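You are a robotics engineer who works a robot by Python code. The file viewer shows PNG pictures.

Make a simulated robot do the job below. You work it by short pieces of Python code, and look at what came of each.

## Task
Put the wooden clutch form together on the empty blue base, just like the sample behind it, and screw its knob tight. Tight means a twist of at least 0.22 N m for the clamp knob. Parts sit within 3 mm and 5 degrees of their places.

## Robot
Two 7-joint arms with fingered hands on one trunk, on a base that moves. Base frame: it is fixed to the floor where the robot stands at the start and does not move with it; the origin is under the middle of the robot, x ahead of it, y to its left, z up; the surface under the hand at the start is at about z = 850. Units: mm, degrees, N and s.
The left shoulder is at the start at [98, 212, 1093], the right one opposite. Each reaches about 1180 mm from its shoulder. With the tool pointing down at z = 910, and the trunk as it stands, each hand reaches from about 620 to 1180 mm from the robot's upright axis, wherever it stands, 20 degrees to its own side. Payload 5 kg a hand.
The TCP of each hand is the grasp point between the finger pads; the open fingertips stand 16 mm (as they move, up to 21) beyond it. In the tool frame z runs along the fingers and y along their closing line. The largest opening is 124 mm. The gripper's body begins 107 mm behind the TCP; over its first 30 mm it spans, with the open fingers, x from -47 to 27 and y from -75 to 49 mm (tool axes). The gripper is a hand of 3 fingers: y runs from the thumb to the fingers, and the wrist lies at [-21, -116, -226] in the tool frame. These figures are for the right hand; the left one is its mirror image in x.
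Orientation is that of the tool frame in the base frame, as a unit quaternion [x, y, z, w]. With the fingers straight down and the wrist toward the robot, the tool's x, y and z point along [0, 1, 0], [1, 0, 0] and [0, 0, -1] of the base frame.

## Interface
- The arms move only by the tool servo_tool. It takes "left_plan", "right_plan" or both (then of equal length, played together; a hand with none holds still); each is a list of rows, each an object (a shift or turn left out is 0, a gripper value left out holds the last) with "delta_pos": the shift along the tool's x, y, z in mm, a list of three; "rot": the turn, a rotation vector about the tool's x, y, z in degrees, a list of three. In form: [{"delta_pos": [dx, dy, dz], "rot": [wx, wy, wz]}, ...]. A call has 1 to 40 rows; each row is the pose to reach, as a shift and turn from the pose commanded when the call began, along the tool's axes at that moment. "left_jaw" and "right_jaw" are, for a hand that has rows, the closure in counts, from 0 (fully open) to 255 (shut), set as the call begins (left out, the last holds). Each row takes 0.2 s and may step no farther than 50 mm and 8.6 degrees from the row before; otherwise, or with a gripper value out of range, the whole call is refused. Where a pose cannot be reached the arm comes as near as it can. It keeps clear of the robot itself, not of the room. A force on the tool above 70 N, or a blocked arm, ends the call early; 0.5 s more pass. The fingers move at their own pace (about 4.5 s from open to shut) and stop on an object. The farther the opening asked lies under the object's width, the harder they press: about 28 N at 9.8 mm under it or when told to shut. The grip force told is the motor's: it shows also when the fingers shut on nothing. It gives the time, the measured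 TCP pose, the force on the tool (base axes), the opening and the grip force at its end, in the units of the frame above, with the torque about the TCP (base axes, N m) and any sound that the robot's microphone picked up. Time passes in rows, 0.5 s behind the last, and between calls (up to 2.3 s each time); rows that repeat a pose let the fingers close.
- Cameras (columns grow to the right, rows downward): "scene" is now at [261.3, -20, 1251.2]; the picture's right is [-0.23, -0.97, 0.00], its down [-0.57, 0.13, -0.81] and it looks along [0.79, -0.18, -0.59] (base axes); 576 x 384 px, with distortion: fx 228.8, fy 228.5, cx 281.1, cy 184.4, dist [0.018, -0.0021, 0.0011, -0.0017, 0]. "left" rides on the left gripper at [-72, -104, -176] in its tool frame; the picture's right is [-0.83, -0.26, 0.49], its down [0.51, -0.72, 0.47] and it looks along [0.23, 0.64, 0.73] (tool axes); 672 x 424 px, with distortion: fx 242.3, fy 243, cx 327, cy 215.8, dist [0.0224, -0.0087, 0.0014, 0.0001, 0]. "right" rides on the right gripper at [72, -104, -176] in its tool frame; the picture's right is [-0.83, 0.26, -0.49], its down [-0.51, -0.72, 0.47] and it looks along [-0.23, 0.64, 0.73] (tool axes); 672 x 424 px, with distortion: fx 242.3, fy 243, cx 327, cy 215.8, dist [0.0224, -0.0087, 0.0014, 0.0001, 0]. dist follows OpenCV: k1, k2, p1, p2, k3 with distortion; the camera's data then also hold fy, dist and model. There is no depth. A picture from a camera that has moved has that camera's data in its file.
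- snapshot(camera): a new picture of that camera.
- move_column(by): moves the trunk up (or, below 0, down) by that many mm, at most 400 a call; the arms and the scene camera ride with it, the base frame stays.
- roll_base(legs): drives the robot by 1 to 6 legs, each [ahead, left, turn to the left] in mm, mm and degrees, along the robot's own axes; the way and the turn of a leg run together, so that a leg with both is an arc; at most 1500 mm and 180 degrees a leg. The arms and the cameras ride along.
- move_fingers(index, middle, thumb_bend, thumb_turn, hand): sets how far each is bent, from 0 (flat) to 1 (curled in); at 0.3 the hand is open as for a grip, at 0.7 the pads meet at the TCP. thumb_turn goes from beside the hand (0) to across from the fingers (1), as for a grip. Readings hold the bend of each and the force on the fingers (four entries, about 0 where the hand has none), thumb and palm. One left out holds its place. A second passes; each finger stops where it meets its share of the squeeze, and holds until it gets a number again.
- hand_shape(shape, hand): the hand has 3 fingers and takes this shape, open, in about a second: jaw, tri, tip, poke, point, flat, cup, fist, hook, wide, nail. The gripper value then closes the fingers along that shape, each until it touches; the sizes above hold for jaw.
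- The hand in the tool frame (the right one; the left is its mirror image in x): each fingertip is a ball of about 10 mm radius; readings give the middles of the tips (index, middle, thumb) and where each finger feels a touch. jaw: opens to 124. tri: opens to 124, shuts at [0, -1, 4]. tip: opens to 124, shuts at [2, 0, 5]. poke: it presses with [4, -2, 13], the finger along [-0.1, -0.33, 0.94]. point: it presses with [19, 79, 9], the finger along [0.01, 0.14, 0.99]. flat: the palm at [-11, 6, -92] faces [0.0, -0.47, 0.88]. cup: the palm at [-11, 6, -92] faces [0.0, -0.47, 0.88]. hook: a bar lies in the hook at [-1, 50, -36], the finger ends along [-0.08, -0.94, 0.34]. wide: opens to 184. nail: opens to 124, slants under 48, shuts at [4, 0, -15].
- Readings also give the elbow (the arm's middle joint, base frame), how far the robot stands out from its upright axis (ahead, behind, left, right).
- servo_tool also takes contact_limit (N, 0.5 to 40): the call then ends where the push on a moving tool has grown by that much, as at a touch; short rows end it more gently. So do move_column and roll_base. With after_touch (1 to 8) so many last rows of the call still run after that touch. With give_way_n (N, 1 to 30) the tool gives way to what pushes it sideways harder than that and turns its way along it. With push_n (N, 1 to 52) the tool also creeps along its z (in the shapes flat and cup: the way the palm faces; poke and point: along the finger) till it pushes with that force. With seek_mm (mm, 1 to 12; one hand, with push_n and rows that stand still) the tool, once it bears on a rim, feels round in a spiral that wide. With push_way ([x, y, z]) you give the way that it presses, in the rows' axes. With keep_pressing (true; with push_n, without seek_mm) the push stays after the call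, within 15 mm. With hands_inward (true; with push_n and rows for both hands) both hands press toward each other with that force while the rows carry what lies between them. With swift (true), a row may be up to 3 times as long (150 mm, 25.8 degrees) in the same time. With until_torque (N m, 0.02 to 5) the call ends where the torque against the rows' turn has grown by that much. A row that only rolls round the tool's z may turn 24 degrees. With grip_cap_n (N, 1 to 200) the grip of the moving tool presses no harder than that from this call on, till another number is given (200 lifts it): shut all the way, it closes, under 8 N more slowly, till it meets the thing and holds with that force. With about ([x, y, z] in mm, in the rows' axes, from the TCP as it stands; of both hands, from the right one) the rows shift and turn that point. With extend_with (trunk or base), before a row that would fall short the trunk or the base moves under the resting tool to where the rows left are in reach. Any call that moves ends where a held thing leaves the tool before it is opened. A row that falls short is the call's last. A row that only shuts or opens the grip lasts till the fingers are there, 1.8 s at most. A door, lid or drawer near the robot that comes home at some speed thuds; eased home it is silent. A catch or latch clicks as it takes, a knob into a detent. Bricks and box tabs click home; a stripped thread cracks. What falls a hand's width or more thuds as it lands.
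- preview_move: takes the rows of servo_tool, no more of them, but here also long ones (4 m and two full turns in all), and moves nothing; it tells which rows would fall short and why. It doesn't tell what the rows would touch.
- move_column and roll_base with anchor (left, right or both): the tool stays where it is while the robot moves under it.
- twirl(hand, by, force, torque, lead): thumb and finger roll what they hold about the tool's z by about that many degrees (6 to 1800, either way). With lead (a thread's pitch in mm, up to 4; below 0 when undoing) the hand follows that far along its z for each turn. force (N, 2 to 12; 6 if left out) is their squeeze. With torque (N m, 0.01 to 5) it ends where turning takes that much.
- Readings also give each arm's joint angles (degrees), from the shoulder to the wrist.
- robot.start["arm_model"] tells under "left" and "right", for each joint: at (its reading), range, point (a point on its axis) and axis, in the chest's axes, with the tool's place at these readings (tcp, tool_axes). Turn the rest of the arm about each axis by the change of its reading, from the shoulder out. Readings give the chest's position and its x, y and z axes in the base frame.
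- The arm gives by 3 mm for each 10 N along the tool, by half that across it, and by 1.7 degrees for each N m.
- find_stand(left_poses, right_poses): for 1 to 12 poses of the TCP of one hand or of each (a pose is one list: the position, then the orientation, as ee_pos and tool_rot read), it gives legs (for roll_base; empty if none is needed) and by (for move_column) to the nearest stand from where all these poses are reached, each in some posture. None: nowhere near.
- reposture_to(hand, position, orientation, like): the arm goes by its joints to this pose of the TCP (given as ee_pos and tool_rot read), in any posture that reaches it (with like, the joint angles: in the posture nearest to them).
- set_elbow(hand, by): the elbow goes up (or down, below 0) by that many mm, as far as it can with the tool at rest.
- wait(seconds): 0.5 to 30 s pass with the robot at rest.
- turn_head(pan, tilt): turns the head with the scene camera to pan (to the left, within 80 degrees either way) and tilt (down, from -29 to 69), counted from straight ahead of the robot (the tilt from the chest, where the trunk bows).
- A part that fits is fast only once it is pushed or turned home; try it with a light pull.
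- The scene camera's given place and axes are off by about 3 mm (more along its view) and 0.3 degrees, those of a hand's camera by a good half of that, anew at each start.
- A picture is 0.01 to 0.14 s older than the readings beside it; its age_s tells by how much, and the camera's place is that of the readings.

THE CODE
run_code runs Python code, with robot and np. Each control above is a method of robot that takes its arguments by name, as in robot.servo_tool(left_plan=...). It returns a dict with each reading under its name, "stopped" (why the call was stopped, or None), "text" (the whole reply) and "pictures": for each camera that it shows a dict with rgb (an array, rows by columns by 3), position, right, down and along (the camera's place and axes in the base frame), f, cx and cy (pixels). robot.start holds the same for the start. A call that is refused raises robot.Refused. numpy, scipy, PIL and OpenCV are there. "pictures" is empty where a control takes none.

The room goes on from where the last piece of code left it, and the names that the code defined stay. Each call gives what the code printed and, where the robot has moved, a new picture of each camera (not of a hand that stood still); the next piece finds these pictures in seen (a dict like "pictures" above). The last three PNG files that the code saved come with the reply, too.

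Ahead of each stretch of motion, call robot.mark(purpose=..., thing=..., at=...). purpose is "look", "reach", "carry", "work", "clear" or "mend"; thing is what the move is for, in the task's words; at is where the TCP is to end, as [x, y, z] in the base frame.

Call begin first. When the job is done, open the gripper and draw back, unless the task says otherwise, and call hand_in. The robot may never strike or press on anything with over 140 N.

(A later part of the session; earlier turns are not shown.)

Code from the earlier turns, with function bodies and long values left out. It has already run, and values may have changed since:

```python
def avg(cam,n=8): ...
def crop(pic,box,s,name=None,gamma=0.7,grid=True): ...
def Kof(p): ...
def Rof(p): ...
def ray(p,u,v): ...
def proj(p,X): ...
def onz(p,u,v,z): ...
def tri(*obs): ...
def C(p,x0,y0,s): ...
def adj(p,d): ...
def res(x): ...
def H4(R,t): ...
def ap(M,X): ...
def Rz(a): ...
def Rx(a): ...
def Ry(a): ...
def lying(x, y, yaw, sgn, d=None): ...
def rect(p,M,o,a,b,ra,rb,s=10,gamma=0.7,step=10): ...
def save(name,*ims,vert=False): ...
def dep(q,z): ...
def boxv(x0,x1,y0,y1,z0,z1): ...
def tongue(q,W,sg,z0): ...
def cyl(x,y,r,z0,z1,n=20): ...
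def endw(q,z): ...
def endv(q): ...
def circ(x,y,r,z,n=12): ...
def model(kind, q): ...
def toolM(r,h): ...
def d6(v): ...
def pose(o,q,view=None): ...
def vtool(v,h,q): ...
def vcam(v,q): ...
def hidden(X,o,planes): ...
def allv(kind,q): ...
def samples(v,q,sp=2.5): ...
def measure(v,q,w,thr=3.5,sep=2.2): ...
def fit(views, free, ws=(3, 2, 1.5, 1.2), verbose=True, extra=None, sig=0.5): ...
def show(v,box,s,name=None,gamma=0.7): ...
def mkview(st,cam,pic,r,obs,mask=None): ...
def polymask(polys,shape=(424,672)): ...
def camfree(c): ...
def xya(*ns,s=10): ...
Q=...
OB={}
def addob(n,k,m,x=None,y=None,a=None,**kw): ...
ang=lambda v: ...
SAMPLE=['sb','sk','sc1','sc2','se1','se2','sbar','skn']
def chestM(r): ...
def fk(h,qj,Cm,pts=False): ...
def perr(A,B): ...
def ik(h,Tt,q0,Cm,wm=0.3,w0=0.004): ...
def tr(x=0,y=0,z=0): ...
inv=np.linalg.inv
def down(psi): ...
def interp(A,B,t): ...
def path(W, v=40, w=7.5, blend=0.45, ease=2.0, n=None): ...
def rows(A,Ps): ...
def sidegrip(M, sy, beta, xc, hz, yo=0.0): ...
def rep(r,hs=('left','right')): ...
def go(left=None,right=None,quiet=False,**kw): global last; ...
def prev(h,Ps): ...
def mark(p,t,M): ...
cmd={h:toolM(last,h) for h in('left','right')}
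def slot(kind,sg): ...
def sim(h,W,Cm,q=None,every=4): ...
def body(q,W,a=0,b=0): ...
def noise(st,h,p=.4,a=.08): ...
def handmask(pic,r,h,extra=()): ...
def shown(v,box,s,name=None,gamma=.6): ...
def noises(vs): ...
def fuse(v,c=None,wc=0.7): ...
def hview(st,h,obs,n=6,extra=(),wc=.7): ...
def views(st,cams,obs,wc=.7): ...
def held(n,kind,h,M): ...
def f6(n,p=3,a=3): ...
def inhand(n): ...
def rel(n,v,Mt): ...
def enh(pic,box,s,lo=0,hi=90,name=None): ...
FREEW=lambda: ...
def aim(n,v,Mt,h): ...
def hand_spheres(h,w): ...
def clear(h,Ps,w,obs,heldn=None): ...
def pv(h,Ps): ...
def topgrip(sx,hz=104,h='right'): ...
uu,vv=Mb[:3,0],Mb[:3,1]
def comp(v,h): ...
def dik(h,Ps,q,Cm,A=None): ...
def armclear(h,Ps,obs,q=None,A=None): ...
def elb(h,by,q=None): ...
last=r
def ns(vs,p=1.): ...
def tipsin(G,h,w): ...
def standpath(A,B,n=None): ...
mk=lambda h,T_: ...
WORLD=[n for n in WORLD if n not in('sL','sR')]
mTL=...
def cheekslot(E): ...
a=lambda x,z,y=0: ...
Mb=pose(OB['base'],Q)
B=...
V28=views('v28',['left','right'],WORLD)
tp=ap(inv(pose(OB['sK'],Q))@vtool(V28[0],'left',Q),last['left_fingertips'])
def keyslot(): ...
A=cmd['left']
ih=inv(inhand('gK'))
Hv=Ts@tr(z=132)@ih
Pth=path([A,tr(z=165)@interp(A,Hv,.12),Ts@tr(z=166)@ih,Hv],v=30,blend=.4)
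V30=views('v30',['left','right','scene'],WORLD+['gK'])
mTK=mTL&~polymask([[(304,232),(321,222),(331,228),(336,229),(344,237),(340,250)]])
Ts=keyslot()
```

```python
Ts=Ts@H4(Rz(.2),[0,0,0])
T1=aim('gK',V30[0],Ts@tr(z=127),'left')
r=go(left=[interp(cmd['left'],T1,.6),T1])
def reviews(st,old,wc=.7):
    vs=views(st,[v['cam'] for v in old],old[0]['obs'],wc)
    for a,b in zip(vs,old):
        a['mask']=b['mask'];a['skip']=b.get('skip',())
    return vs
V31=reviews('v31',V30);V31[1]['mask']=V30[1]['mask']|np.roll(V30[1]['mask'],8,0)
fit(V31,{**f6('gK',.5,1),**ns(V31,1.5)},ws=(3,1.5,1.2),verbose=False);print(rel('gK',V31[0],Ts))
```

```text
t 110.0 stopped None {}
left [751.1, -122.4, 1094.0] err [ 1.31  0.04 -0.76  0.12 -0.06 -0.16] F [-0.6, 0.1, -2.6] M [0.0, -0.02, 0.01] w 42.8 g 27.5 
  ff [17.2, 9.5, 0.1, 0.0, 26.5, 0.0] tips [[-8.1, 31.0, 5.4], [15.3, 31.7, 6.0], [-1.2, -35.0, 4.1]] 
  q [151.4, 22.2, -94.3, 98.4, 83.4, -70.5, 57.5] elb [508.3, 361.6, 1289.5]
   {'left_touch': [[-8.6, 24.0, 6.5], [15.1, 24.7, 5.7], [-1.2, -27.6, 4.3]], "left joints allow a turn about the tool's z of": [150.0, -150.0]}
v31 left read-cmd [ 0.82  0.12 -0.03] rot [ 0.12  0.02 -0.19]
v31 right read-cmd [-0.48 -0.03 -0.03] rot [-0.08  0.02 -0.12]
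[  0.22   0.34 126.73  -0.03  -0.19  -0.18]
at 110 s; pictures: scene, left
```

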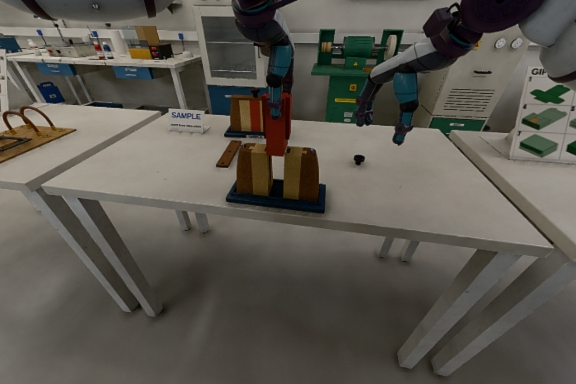

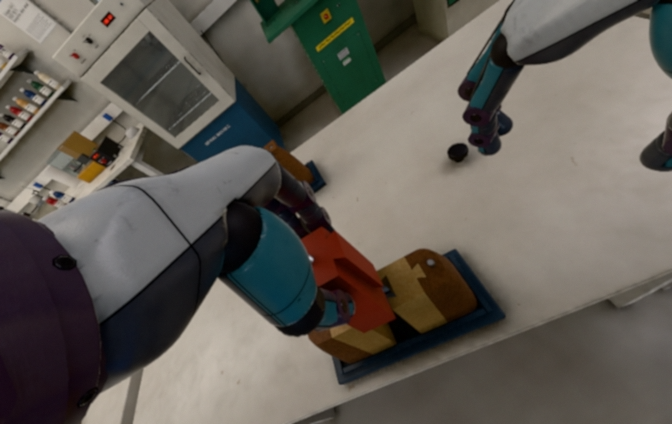

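```python
def a(z):
    s=np.clip((127-z)/127,0,1);return aim('gK',V31[0],Ts@H4(Rz(-.5*s),[-.55*s,-.5*s,z]),'left')
Pth=[a(z) for z in[126,124.5,122.5,119,114,109,104,100,97,94.5,92,89.5,87,84,80]+list(range(75,5,-5))+[6,3,1]]
mark('work','red middle block: slide its tongues down both grooves',Pth[-1])
r=go(left=Pth,contact_limit=6)
V32=views('v32',['left','right','scene'],WORLD+['gK']);V32[0]['mask']=mTK;V32[0]['skip']=SAMPLE
fit(V32[:1],{**f6('gK',.5,1),**xya('C2','E2',s=.7),**ns(V32[:1],1.5)},ws=(3,1.5,1.2));print(rel('gK',V32[0],Ts))
shown(V32[0],(260,130,560,424),4,'a.png',.5);shown(V32[1],(60,0,300,290),4,'c.png');
```

```text
t 116.8 stopped None {}
left [749.6, -122.5, 968.5] err [ 0.48 -0.79 -0.52 -0.05  0.04  0.16] F [0.1, -0.7, -3.0] M [0.0, -0.03, -0.02] w 42.8 g 28.2 
  ff [17.6, 9.7, 0.0, 0.0, 27.3, 0.1] tips [[-8.1, 31.0, 5.4], [15.3, 31.7, 6.0], [-1.5, -35.0, 1.9]] 
  q [144.3, 22.9, -99.9, 104.0, 72.4, -65.0, 65.1] elb [530.3, 367.4, 1232.4]
   {'left_touch': [[-9.5, 24.9, 6.1], [14.9, 24.6, 6.3], [-1.3, -28.1, 3.9]], "left joints allow a turn about the tool's z of": [200.0, -150.0]}
v32 left read-cmd [ 0.98 -1.14 -0.44] rot [-0.1   0.06  0.17]
v32 right read-cmd [-0.49  0.02 -0.09] rot [-0.09  0.03 -0.12]
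{'v32l:bar': (1, 0.75), 'v32l:base': (91, 0.12), 'v32l:knob': (39, 0.11), 'v32l:E1': (46, 0.15), 'v32l:E2': (106, 0.11), 'v32l:C1': (20, 0.32), 'v32l:C2': (108, 0.06), 'v32l:gK': (51, 0.06)}
gK.0 -1.34~0.21; gK.1 0.35~0.26; gK.2 0.13~0.35; gK.3 0.17~0.28; gK.4 -0.17~0.26; gK.5 -0.29~0.32; C2.x 0.99~0.16; C2.y -0.04~0.15; C2.a 0.19~0.20; E2.x 1.43~0.14; E2.y 0.32~0.18; E2.a -1.03~0.23; v32.l0 -0.90~0.13; v32.l1 0.61~0.10; v32.l2 0.49~0.12; v32.l3 -0.05~0.05; v32.l4 0.09~0.05; v32.l5 0.05~0.03
[-0.34 -0.47  0.31 -0.1   0.22 -0.2 ]
at 117 s; pictures: scene, left, a.png, c.png
```

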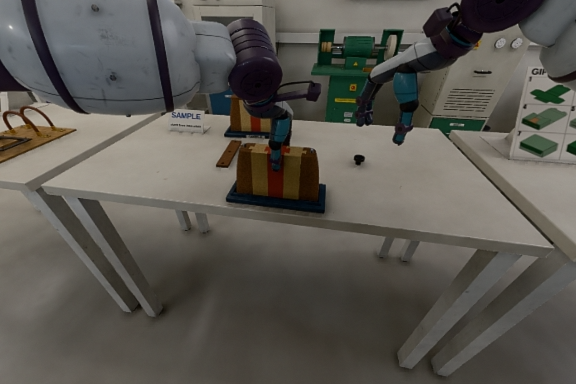

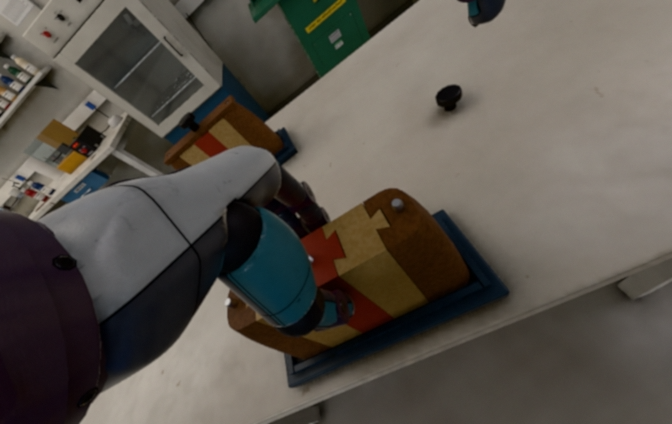

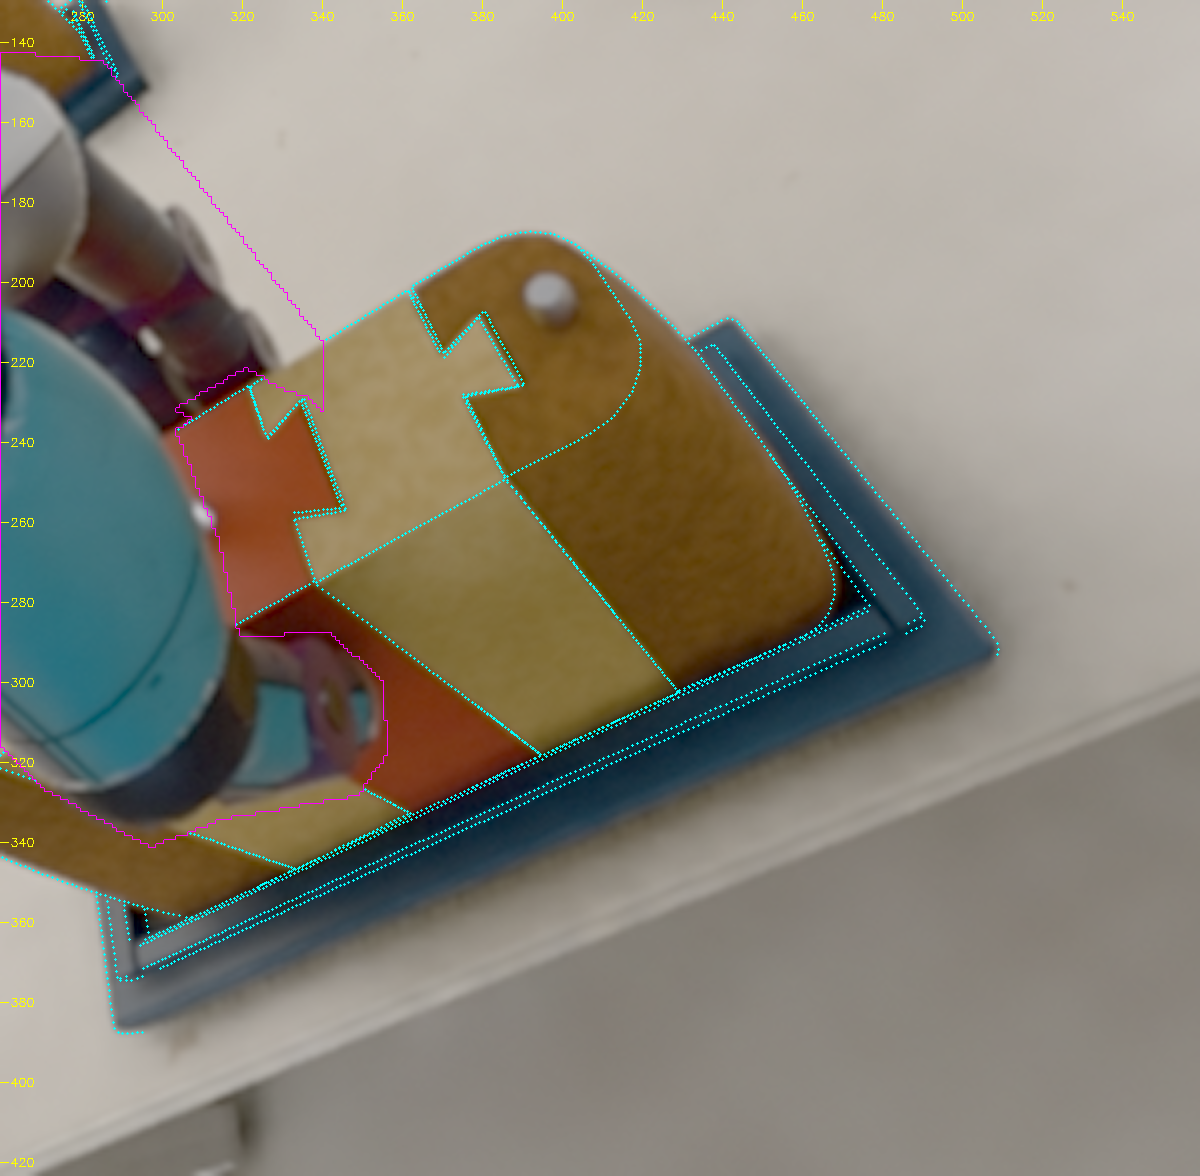

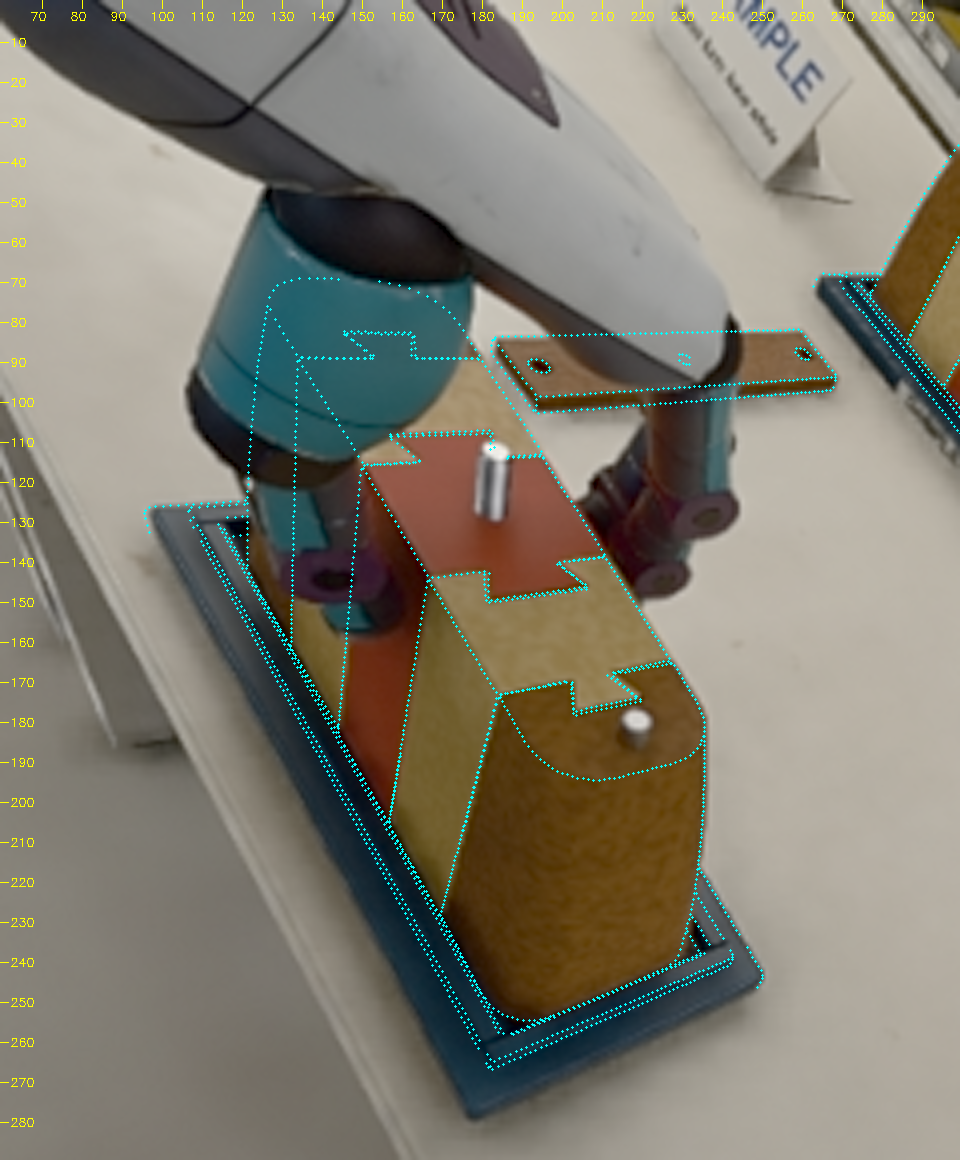

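```python
A=cmd['left'];r=go(left=[tr(z=-1.8)@A,tr(z=-3.8)@A,tr(z=-3.8)@A])
if r['left_wrist_force'][2]>0.5:
    mark('clear','red middle block of the clutch form',tr(z=90)@A)
    r=go(left=[cmd['left']],left_jaw=80)
addob('K','key','on',p='base',a0=0,f=lambda q:[0,0,q['pT']],x=.8,y=-.2,a=0.5);WORLD.append('K')
A=cmd['left'];WtL=H4(down(-62),[*(Mb[:2,3]-uu[:2]*262-vv[:2]*25),1050])
PL=path([A,tr(z=90)@A,WtL],v=32,blend=.35)
Mbar=pose(OB['bar'],Q);TB=H4(down(Q['bar.a']+90),[*Mbar[:2,3],864.2])@H4(Rx(-1.2),[2.5,2.0,0]);print(tipsin(inv(Mbar)@TB,'right',40))
B=cmd['right'];m=interp(B,TB,.6);m[:3,3]=[940,-200,1020]
PR=path([B,m,tr(z=90)@TB,tr(z=35)@TB],v=32,blend=.45);PL+=[PL[-1]]*(len(PR)-len(PL))
clear('left',PL,83,WORLD);armclear('left',PL,WORLD);clear('right',PR,83,WORLD);armclear('right',PR+[TB],WORLD)
print(robot.preview_move(left_plan=rows(cmd['left'],PL+PL[-1:]),right_plan=rows(cmd['right'],PR+[TB]))['text'][:300])
```

```text
t 117.5 stopped None {}
left [749.6, -122.3, 968.0] err [ 0.48 -0.59  2.78 -0.14 -0.02  0.16] F [-0.7, -1.9, 2.6] M [0.02, -0.05, 0.05] w 42.7 g 27.4 
  ff [18.3, 10.1, 0.0, 0.1, 28.0, 0.0] tips [[-8.1, 31.0, 5.4], [15.3, 31.7, 6.0], [-1.5, -35.0, 1.9]] 
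  q [144.2, 23.0, -99.9, 104.0, 72.3, -64.9, 65.1] elb [532.7, 367.5, 1231.3]
   {'left_touch': [[-8.8, 25.4, 6.8], [14.9, 24.8, 5.6], [-0.9, -28.0, 3.5]], "left joints allow a turn about the tool's z of": [200.0, -150.0]}
t 120.0 stopped None {}
left [749.6, -122.4, 968.2] err [ 0.48 -0.69  2.98 -0.05  0.04  0.16] F [0.7, -0.2, 0.0] M [-0.01, -0.03, 0.03] w 85.7 g 0.1 
  ff [0.0, 0.1, 0.0, 0.0, 0.0, 0.1] tips [[-7.8, 51.8, 5.3], [15.2, 51.9, 5.5], [-0.1, -54.3, 3.6]] 
  q [144.2, 23.0, -99.8, 104.0, 72.4, -65.0, 65.0] elb [532.7, 367.5, 1231.3]
   {'left_mean force': [0.02, -0.33, -0.1], 'right_mean force': [-0.08, -0.15, 0.14], "left joints allow a turn about the tool's z of": [200.0, -150.0]}
[[-10.5   30.6    9.84]
 [ 12.5   30.6    9.94]
 [ -2.5  -29.42  10.08]]
left 20 {'E1': (31.8, 'row', 0, 's', 13), 'E2': (35.6, 'row', 0, 's', 5), 'C1': (14.3, 'row', 0, 's', 8), 'C2': (15.2, 'row', 0, 's', 0), 'K': (15.2, 'row', 0, 's', 0), 'table': 102.8}
 arm {} lowest 1113 q [138.  43. -86.  86. 110. -68. -19.] margin [ 21.  46.  48.  40.  54.  47. 107.] elb [ 461.  515. 1173.]
right 20 {'bar': (25.2, 'row', 19, 's', 16), 'table': 35.1}
 arm {'E1': (23, 'row', 20, 'at', 160), 'E2': (13, 'row', 20, 'at', 190), 'C1': (13, 'row', 20, 'at', 190), 'C2': (13, 'row', 20, 'at', 190), 'K': (13, 'row', 20, 'at', 190)} lowest 996 q [122.   8. -76.  30. 107. -70. -55.] margin [ 31.  31.  65.  26.  57.  38. 117.] elb [ 575. -246. 1069.]
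every row is in reach
left fingertips at the last pose, as now bent (base frame): [[848.0, 81.0, 1045.0], [868.0, 92.0, 1045.0], [805.0, 179.0, 1046.0]]
right fingertips at the last pose, as now bent (base frame): [[1027.0, 53.0, 860.0], [1051.0, 45.0, 860.0], [1002.0, -49.0, 859.0]]
at 120 s; pictures: scene, left
```

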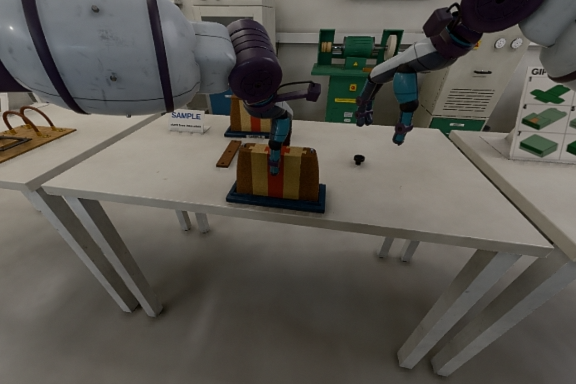

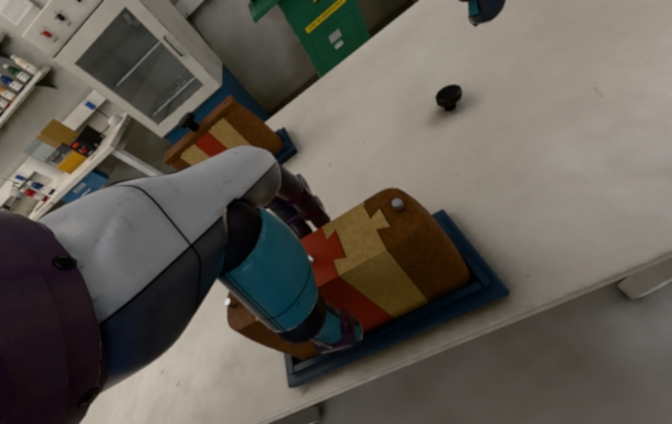

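```python
TOP=ap(Mb,[[x,y,141] for x in np.arange(-92,93,4) for y in(-24,-12,0,12,24)]+[[0,0,161],[82,0,150],[-82,0,150]])
def armtrue(h,Ps):
    Cm=chestM(last);ds=np.array([0,50,100,130,160,190,220,245,270,300,330,390,440]);rs=np.array([58,48,58,72,74,72,55,50,48,52,55,62,65]);o=[]
    for q in dik(h,Ps,last[h+'_joint angles'],Cm):
        P_=fk(h,q,Cm,True)[1];a=P_[4]-P_[5];a/=np.linalg.norm(a);X=P_[5]+ds[:,None]*a
        o.append(round((np.linalg.norm(X[:,None]-TOP[None],axis=2)-rs[:,None]).min()))
    print(o)
armtrue('right',PR+[TB])
```

```text
[300, 288, 273, 259, 248, 240, 234, 226, 210, 195, 179, 162, 145, 129, 116, 108, 88, 66, 52, 47, 25]
at 120 s; pictures: none, as the robot has not moved
```

```python
mark('reach','top bar of the clutch form',TB)
r=go(left=PL,right=PR,right_jaw=132)
armtrue('right',[TB])
V33=views('v33',['right','left'],WORLD)
shown(V33[0],(100,60,560,424),3,'a.png');shown(V33[1],(300,0,672,330),4,'b.png',.55);
```

```text
t 124.5 stopped None {}
left [828.2, 132.4, 1048.0] err [-2.24  0.72 -2.   -0.22 -0.06  0.02] F [-0.3, 1.1, 0.5] M [-0.01, -0.02, 0.03] w 86.1 g 0.0 
  ff [0.0, 0.0, 0.0, 0.0, 0.0, 0.0] tips [[-7.8, 51.8, 5.3], [15.2, 51.9, 5.5], [-0.1, -54.3, 3.6]] 
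  q [137.6, 44.0, -86.0, 86.7, 109.7, -67.3, -19.1] elb [458.4, 517.8, 1173.4]
right [1018.2, 1.2, 897.7] err [-0.67 -0.01 -1.5   0.33  0.14 -0.14] F [0.2, -0.1, -0.6] M [0.01, 0.0, 0.0] w 59.7 g 0.1 
  ff [0.0, 0.0, 0.1, 0.1, 0.0, 0.0] tips [[9.4, 39.5, 4.9], [-15.3, 40.4, 4.2], [0.0, -40.6, 3.4]] 
  q [123.9, 8.1, -75.5, 29.8, 107.2, -71.5, -54.1] elb [576.9, -245.6, 1088.6]
   {"left joints allow a turn about the tool's z of": [110.0, -210.0], "right joints allow a turn about the tool's z of": [100.0, 0.0]}
[24]
v33 right read-cmd [-1.23 -0.69 -1.51] rot [ 0.23  0.2  -0.18]
v33 left read-cmd [-2.28  1.66 -0.94] rot [-0.07 -0.18 -0.03]
at 124 s; pictures: scene, right, left, a.png, b.png
```

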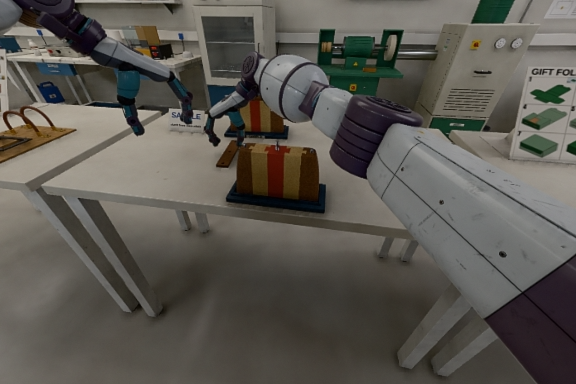

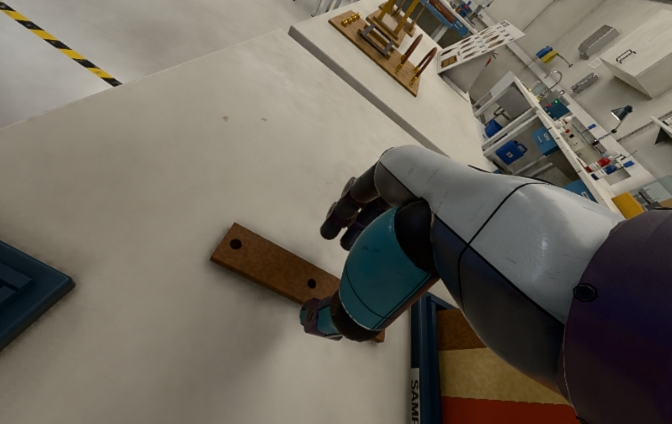

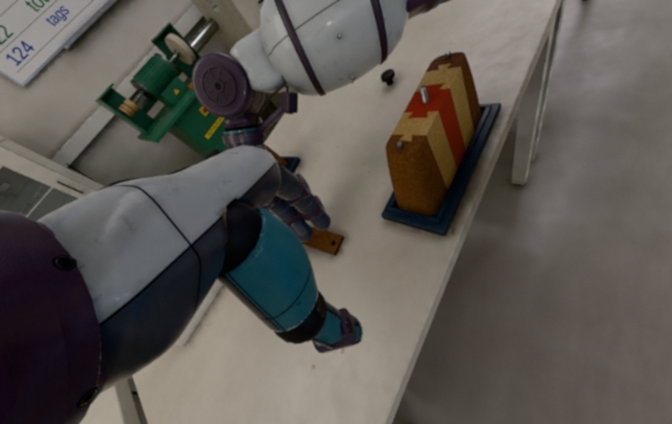

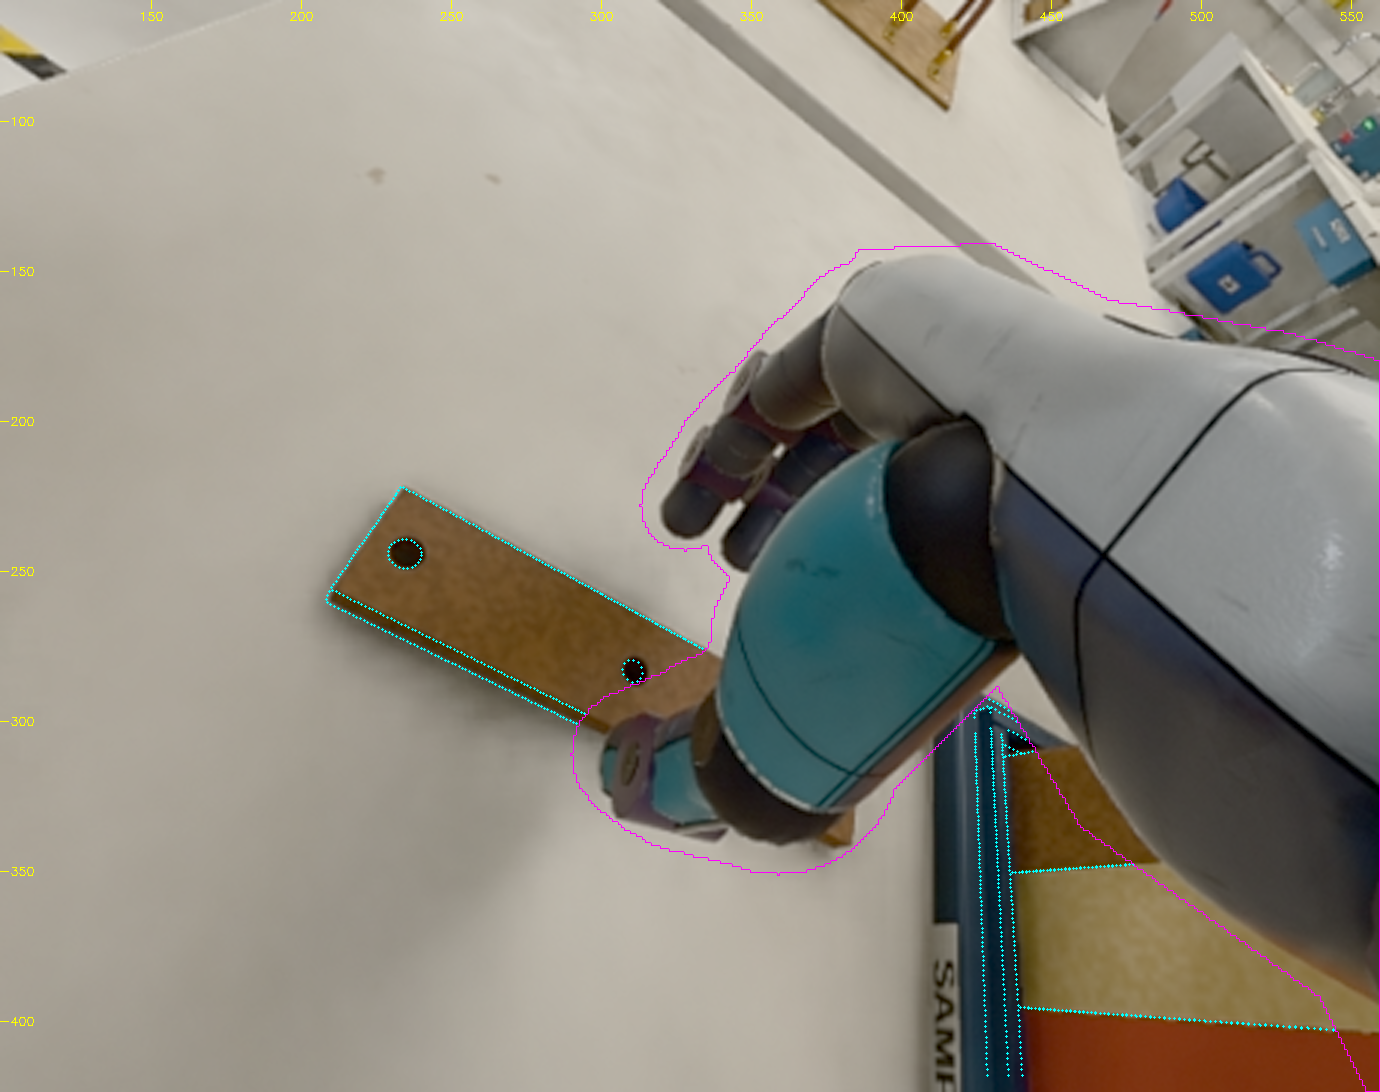

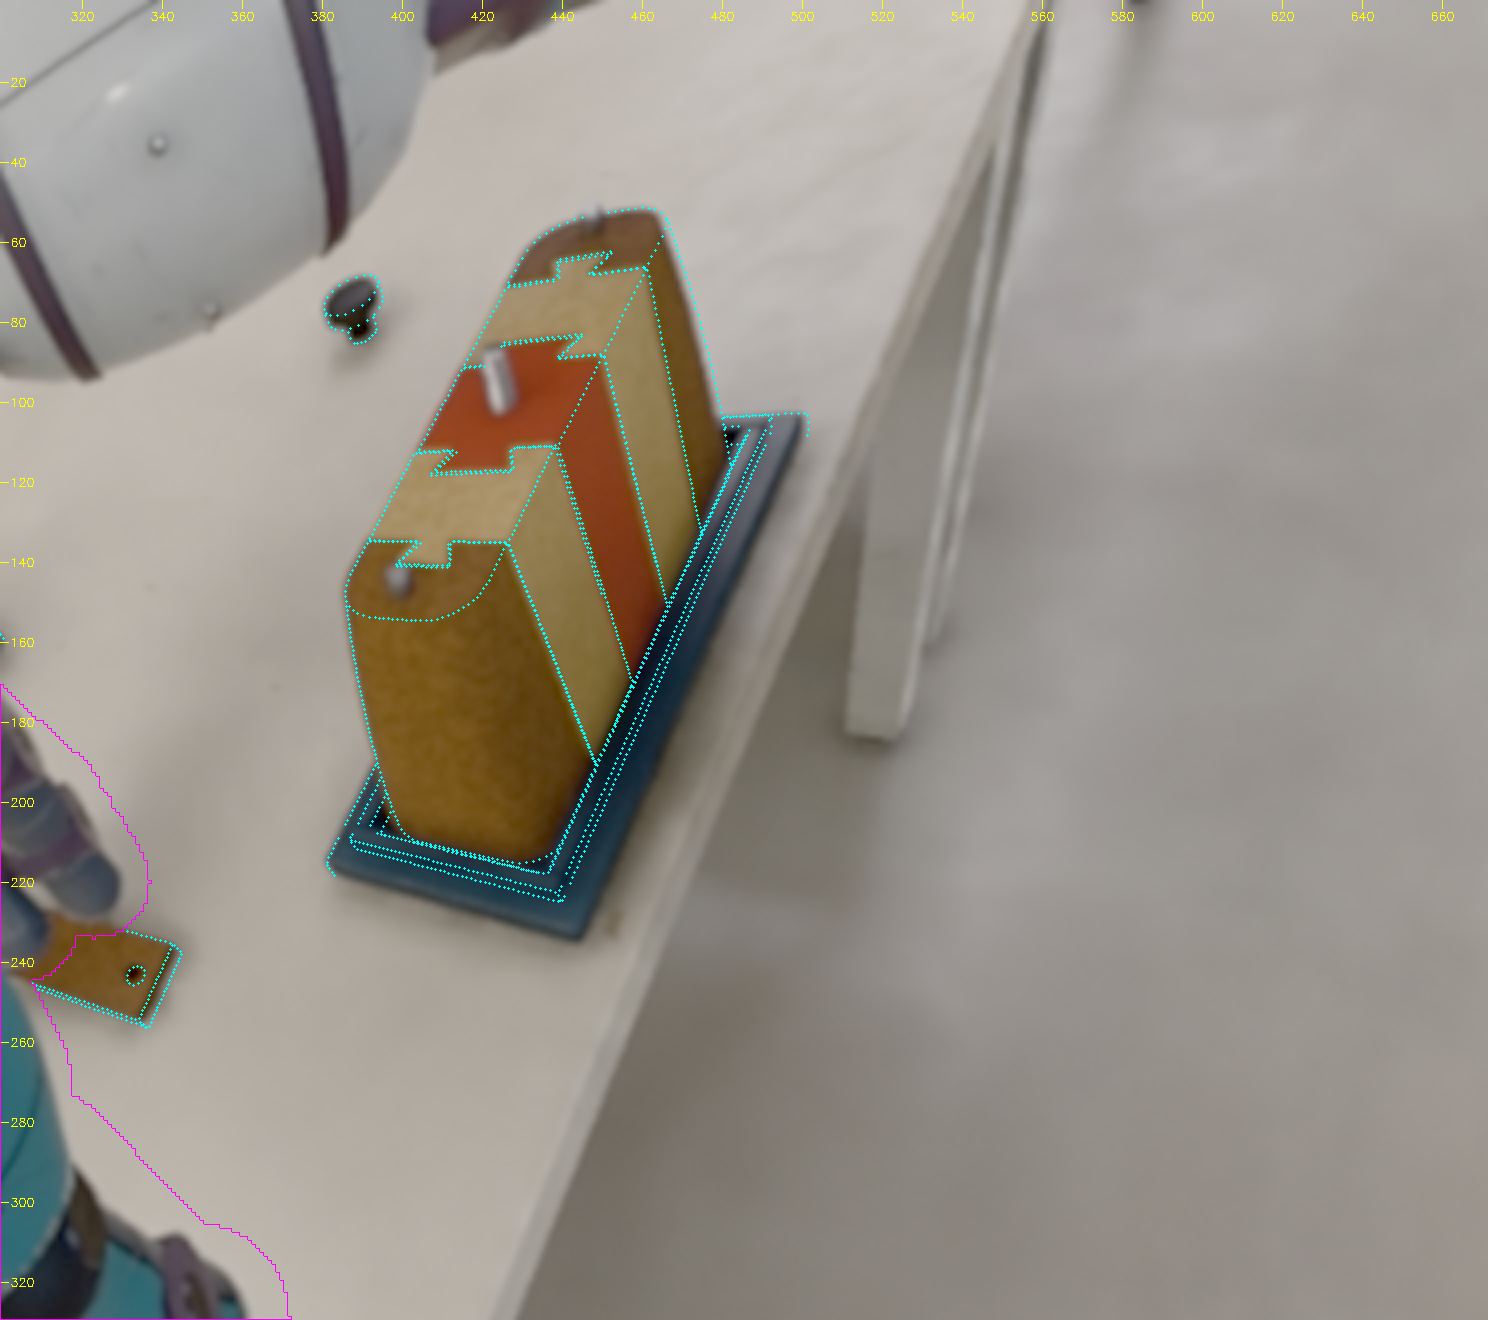

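```python
Q['hr0']=4.4;V33[1]['skip']=SAMPLE
fit(V33,{'hr':.5,'hr0':.5,'bh':.4,'bL':.4,**xya('bar',s=.3),**xya('E1','C1','K','C2','E2',s=.4),**ns(V33,1.5)})
Mbar=pose(OB['bar'],Q);print(comp(V33[0],'right')[:3,3])
TB=comp(V33[0],'right')@H4(down(Q['bar.a']+90),[*Mbar[:2,3],863.0])@H4(Rx(-1.2),[2.5,2.3,0])
Pth=[tr(z=z)@TB for z in(30,25,20,15,10,6,3,1.2,0)]
r=go(right=Pth,contact_limit=6)
```

```text
{'v33r:bar': (153, 0.08), 'v33r:base': (29, 0.11), 'v33r:sb': (102, 0.14), 'v33r:sk': (30, 0.22), 'v33r:sc2': (44, 0.1), 'v33r:se2': (16, 0.16), 'v33l:bar': (26, 0.14), 'v33l:base': (110, 0.59), 'v33l:knob': (28, 0.17), 'v33l:E1': (52, 0.09), 'v33l:E2': (37, 0.09), 'v33l:C1': (80, 0.11), 'v33l:C2': (71, 0.06), 'v33l:K': (71, 0.09)}
hr 5.34~0.14; hr0 4.80~0.19; bh 81.81~0.21; bL 187.75~0.30; bar.x 1020.40~0.17; bar.y -1.37~0.12; bar.a -18.56~0.09; E1.x 0.88~0.26; E1.y 0.02~0.24; E1.a 0.95~0.37; C1.x 0.81~0.23; C1.y -0.34~0.19; C1.a 0.56~0.25; K.x 0.83~0.27; K.y -0.43~0.20; K.a 0.22~0.24; C2.x 0.92~0.26; C2.y -0.08~0.19; C2.a 0.46~0.24; E2.x 1.13~0.29; E2.y 0.41~0.24; E2.a -0.94~0.38; v33.r0 0.79~0.18; v33.r1 -0.10~0.04; v33.r2 0.94~0.16; v33.r3 -0.06~0.07; v33.r4 0.05~0.08; v33.r5 0.02~0.02; v33.l0 -0.51~0.31; v33.l1 -1.86~0.39; v33.l2 0.10~0.40; v33.l3 0.04~0.05; v33.l4 -0.09~0.05; v33.l5 -0.06~0.05
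[1.15 0.03 1.39]
t 126.5 stopped None {}
right [1019.5, 0.6, 866.5] err [-0.41 -1.03  2.11  0.22  0.16 -0.08] F [0.6, 0.1, 3.1] M [-0.15, 0.08, -0.03] w 59.9 g 0.0 
  ff [0.0, 0.0, 0.0, 0.1, 3.3, 0.0] tips [[9.4, 39.5, 4.9], [-15.3, 40.4, 4.2], [0.0, -40.6, 3.4]] 
  q [121.9, 7.3, -74.8, 28.3, 106.2, -70.4, -55.8] elb [575.8, -236.1, 1070.3]
   {'right_touch': [None, None, [5.2, -46.6, 16.2]], "right joints allow a turn about the tool's z of": [90.0, 0.0]}
at 126 s; pictures: scene, right
```

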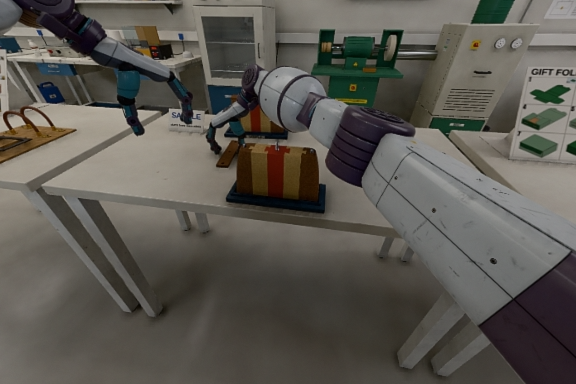

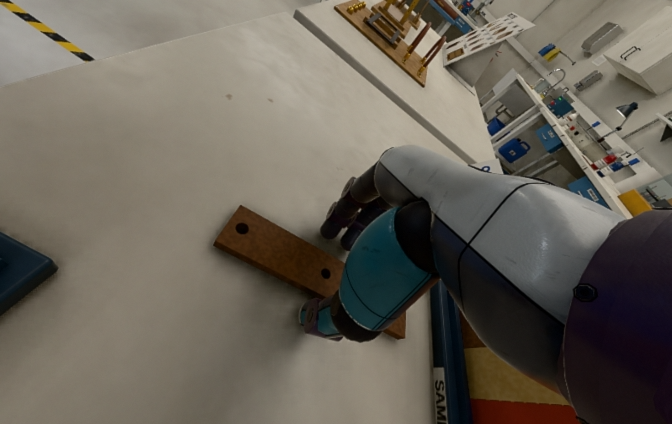

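```python
A=cmd['right'];B=tr(z=-.7)@A@H4(Rx(1.2),[0,0,0])
r=go(right=[interp(A,B,.5),B]+[B]*7,right_jaw=255,grip_cap_n=10)
```

```text
t 128.7 stopped None {}
right [1019.6, 0.9, 866.0] err [-0.31 -0.73  2.31  0.   -0.    0.03] F [0.8, -1.0, 3.6] M [0.02, 0.04, 0.01] w 35.4 g 10.1 
  ff [7.4, 2.4, 0.0, 0.0, 9.4, 0.0] tips [[9.1, 25.4, 5.1], [-16.3, 25.9, 4.6], [-0.6, -29.8, 2.9]] 
  q [122.3, 6.5, -75.3, 27.2, 105.7, -70.9, -55.8] elb [578.3, -233.0, 1073.7]
   {'left_mean force': [-0.11, 0.23, 0.05], 'right_mean force': [0.08, 0.09, 3.48], 'right_touch': [[9.1, 19.3, 7.3], [-16.1, 17.8, 6.2], [0.2, -22.7, 6.7]], "right joints allow a turn about the tool's z of": [90.0, 0.0]}
at 129 s; pictures: scene, right
```

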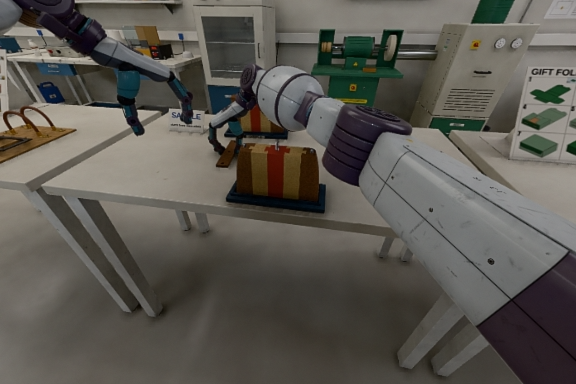

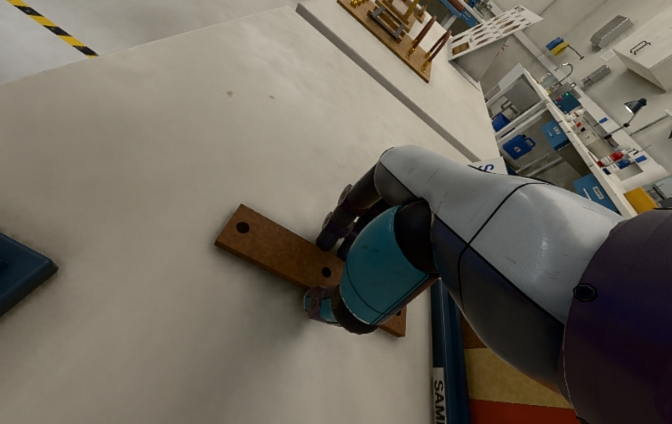

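```python
WORLD.remove('bar')
V34=views('v34',['right'],WORLD+['bar'],wc=.3);fit(V34,{**xya('bar',s=1),**ns(V34,1.5)},verbose=False)
held('gB','bar','right',inv(vtool(V34[0],'right',Q))@pose(OB['bar'],Q));print(OB['gB']['M'])
barslot=lambda:pose(OB['base'],Q)@H4(Rz(0),[Q['K.x'],Q['K.y'],Q['pT']+125])
mark('carry','top bar of the clutch form',barslot()@inv(inhand('gB')))
A=cmd['right'];r=go(right=[tr(z=z)@A for z in(2,5,9,13)])
V35=views('v35',['right'],WORLD+['gB']);fit(V35,{**f6('gB',2,3),**ns(V35,1.5)},ws=(4,2,1.2))
shown(V35[0],(190,180,430,360),6,'a.png');
```

```text
v34 right read-cmd [-0.48 -0.8   2.54] rot [ 0.13  0.01 -0.18]
[[-1.    0.01  0.   -2.03]
 [ 0.01  1.    0.   -1.64]
 [-0.    0.   -1.   15.76]
 [ 0.    0.    0.    1.  ]]
t 130.0 stopped None {}
right [1019.2, 2.9, 876.0] err [-0.71  1.27 -0.69 -0.09  0.13  0.03] F [1.0, -0.8, -0.4] M [0.0, 0.01, 0.01] w 27.9 g 10.4 
  ff [4.3, 1.3, 0.0, 0.0, 6.2, 0.1] tips [[8.0, 18.6, 3.9], [-15.4, 22.5, 4.0], [-0.1, -24.4, 3.0]] 
  q [122.8, 6.5, -74.9, 27.3, 105.4, -71.6, -55.3] elb [576.7, -230.4, 1079.3]
   {'right_touch': [[7.9, 12.3, 6.0], [-15.4, 14.3, 6.0], [-8.2, -25.8, 14.3]], "right joints allow a turn about the tool's z of": [90.0, 0.0]}
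v35 right read-cmd [-0.21  0.73 -0.31] rot [-0.    0.08 -0.07]
{'v35r:base': (20, 0.09), 'v35r:sb': (94, 0.16), 'v35r:sk': (25, 0.13), 'v35r:sc2': (34, 0.13), 'v35r:se2': (9, 0.24), 'v35r:gB': (47, 0.29)}
gB.0 -1.09~0.32; gB.1 -0.64~0.75; gB.2 0.18~1.35; gB.3 -1.08~1.93; gB.4 2.21~1.01; gB.5 -1.10~0.57; v35.r0 0.57~0.22; v35.r1 0.17~0.05; v35.r2 0.78~0.20; v35.r3 -0.08~0.08; v35.r4 0.02~0.09; v35.r5 0.07~0.03
at 130 s; pictures: scene, right, a.png
```

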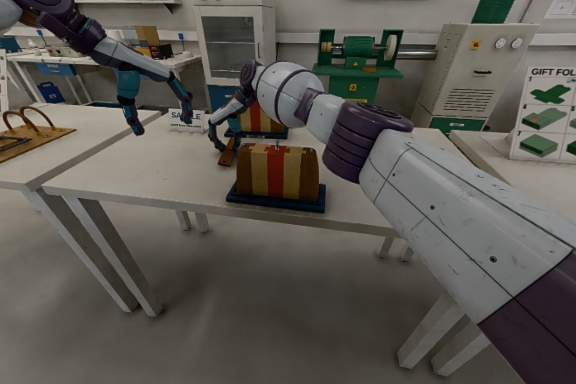

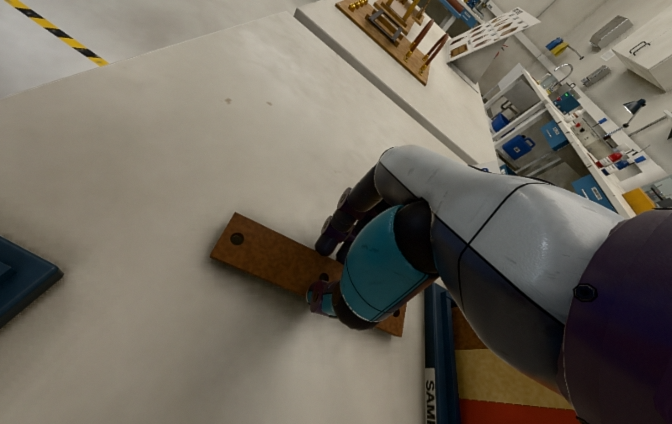

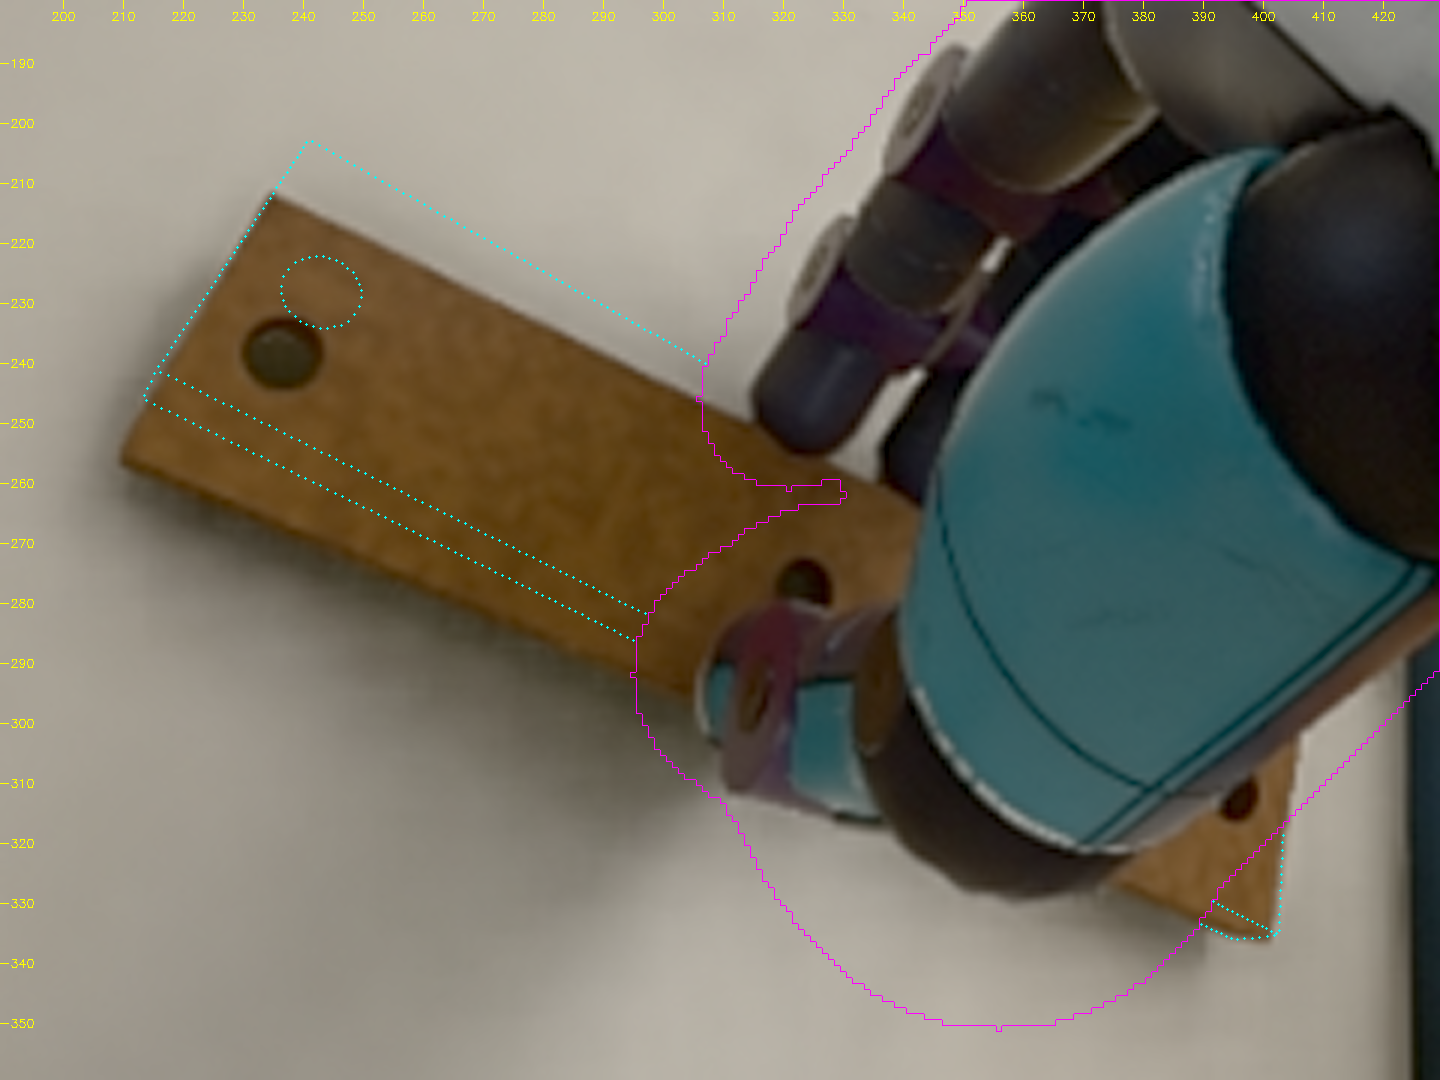

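```python
A=cmd['right'];B=tr(z=-8.5)@A
mark('mend','top bar of the clutch form',B)
r=go(right=[tr(z=-4)@A,tr(z=-7)@A,B])
r=go(right=[cmd['right']],right_jaw=140)
r=go(right=[tr(z=8)@cmd['right'],tr(z=18)@cmd['right']],quiet=True)
r=robot.hand_shape(shape='nail',hand='right');last=r;rep(r,['right'])
r=go(right=[cmd['right']],right_jaw=158)
```

```text
t 130.9 stopped None {}
right [1019.5, 1.7, 872.7] err [-0.41  0.07  4.51 -0.13 -0.09 -0.08] F [-0.2, 0.7, 6.8] M [-0.18, 0.03, -0.03] w 22.9 g 10.5 
  ff [6.2, 2.6, 0.1, 0.1, 11.5, 0.0] tips [[7.8, 18.7, 5.4], [-16.4, 22.5, 5.4], [-0.9, -24.3, 2.8]] 
  q [122.6, 6.5, -74.8, 27.2, 105.1, -71.4, -55.5] elb [576.8, -230.7, 1076.1]
   {'right_touch': [[7.6, 11.4, 5.8], [-15.9, 14.2, 6.2], [-6.3, -24.4, 13.1]], "right joints allow a turn about the tool's z of": [90.0, 0.0]}
t 133.2 stopped None {}
right [1019.7, 1.6, 873.2] err [-0.21 -0.03  5.01 -0.21  0.15 -0.08] F [0.3, -1.4, 2.7] M [-0.12, 0.02, -0.01] w 62.7 g 0.0 
  ff [0.0, 0.1, 0.1, 0.1, 2.6, 0.0] tips [[7.6, 38.0, 4.6], [-15.8, 37.0, 5.6], [-0.4, -47.1, 3.6]] 
  q [122.7, 6.3, -74.7, 26.9, 105.0, -71.6, -55.6] elb [576.6, -229.8, 1078.1]
   {'left_mean force': [0.08, -0.33, 0.06], 'right_mean force': [0.22, 0.3, 2.21], 'right_touch': [None, None, [0.0, -46.6, 13.1]], "right joints allow a turn about the tool's z of": [90.0, 0.0]}
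t 135.2 stopped None {}
right [1019.9, 1.0, 884.1] err [-0.01 -0.63 -2.09  0.02  0.11 -0.08] F [-0.2, -0.5, -0.7] M [-0.01, -0.02, 0.02] w 117.4 g 0.0 
  ff [0.0, 0.1, 0.0, 0.0, 0.0, 0.0] tips [[0.2, 70.2, 3.0], [-13.0, -3.3, -53.9], [1.0, -70.9, 3.8]] 
  q [123.3, 6.4, -74.2, 26.9, 104.9, -72.3, -55.3] elb [576.1, -232.0, 1085.4]
t 137.1 stopped None {}
right [1019.9, 1.1, 884.1] err [-0.01 -0.53 -2.09  0.02  0.11 -0.08] F [-0.1, -0.2, -0.1] M [0.01, 0.0, 0.0] w 50.3 g 4.3 
  ff [0.0, 0.0, 0.0, 0.0, 0.0, 0.0] tips [[3.0, 31.6, -11.9], [-13.4, -4.2, -58.8], [3.3, -32.6, -14.9]] 
  q [123.3, 6.4, -74.2, 26.8, 104.9, -72.3, -55.3] elb [576.1, -232.0, 1085.4]
   {'left_mean force': [-0.27, -0.14, 0.08], 'right_mean force': [0.03, 0.03, -0.05], "right joints allow a turn about the tool's z of": [90.0, 0.0]}
at 137 s; pictures: scene, right
```

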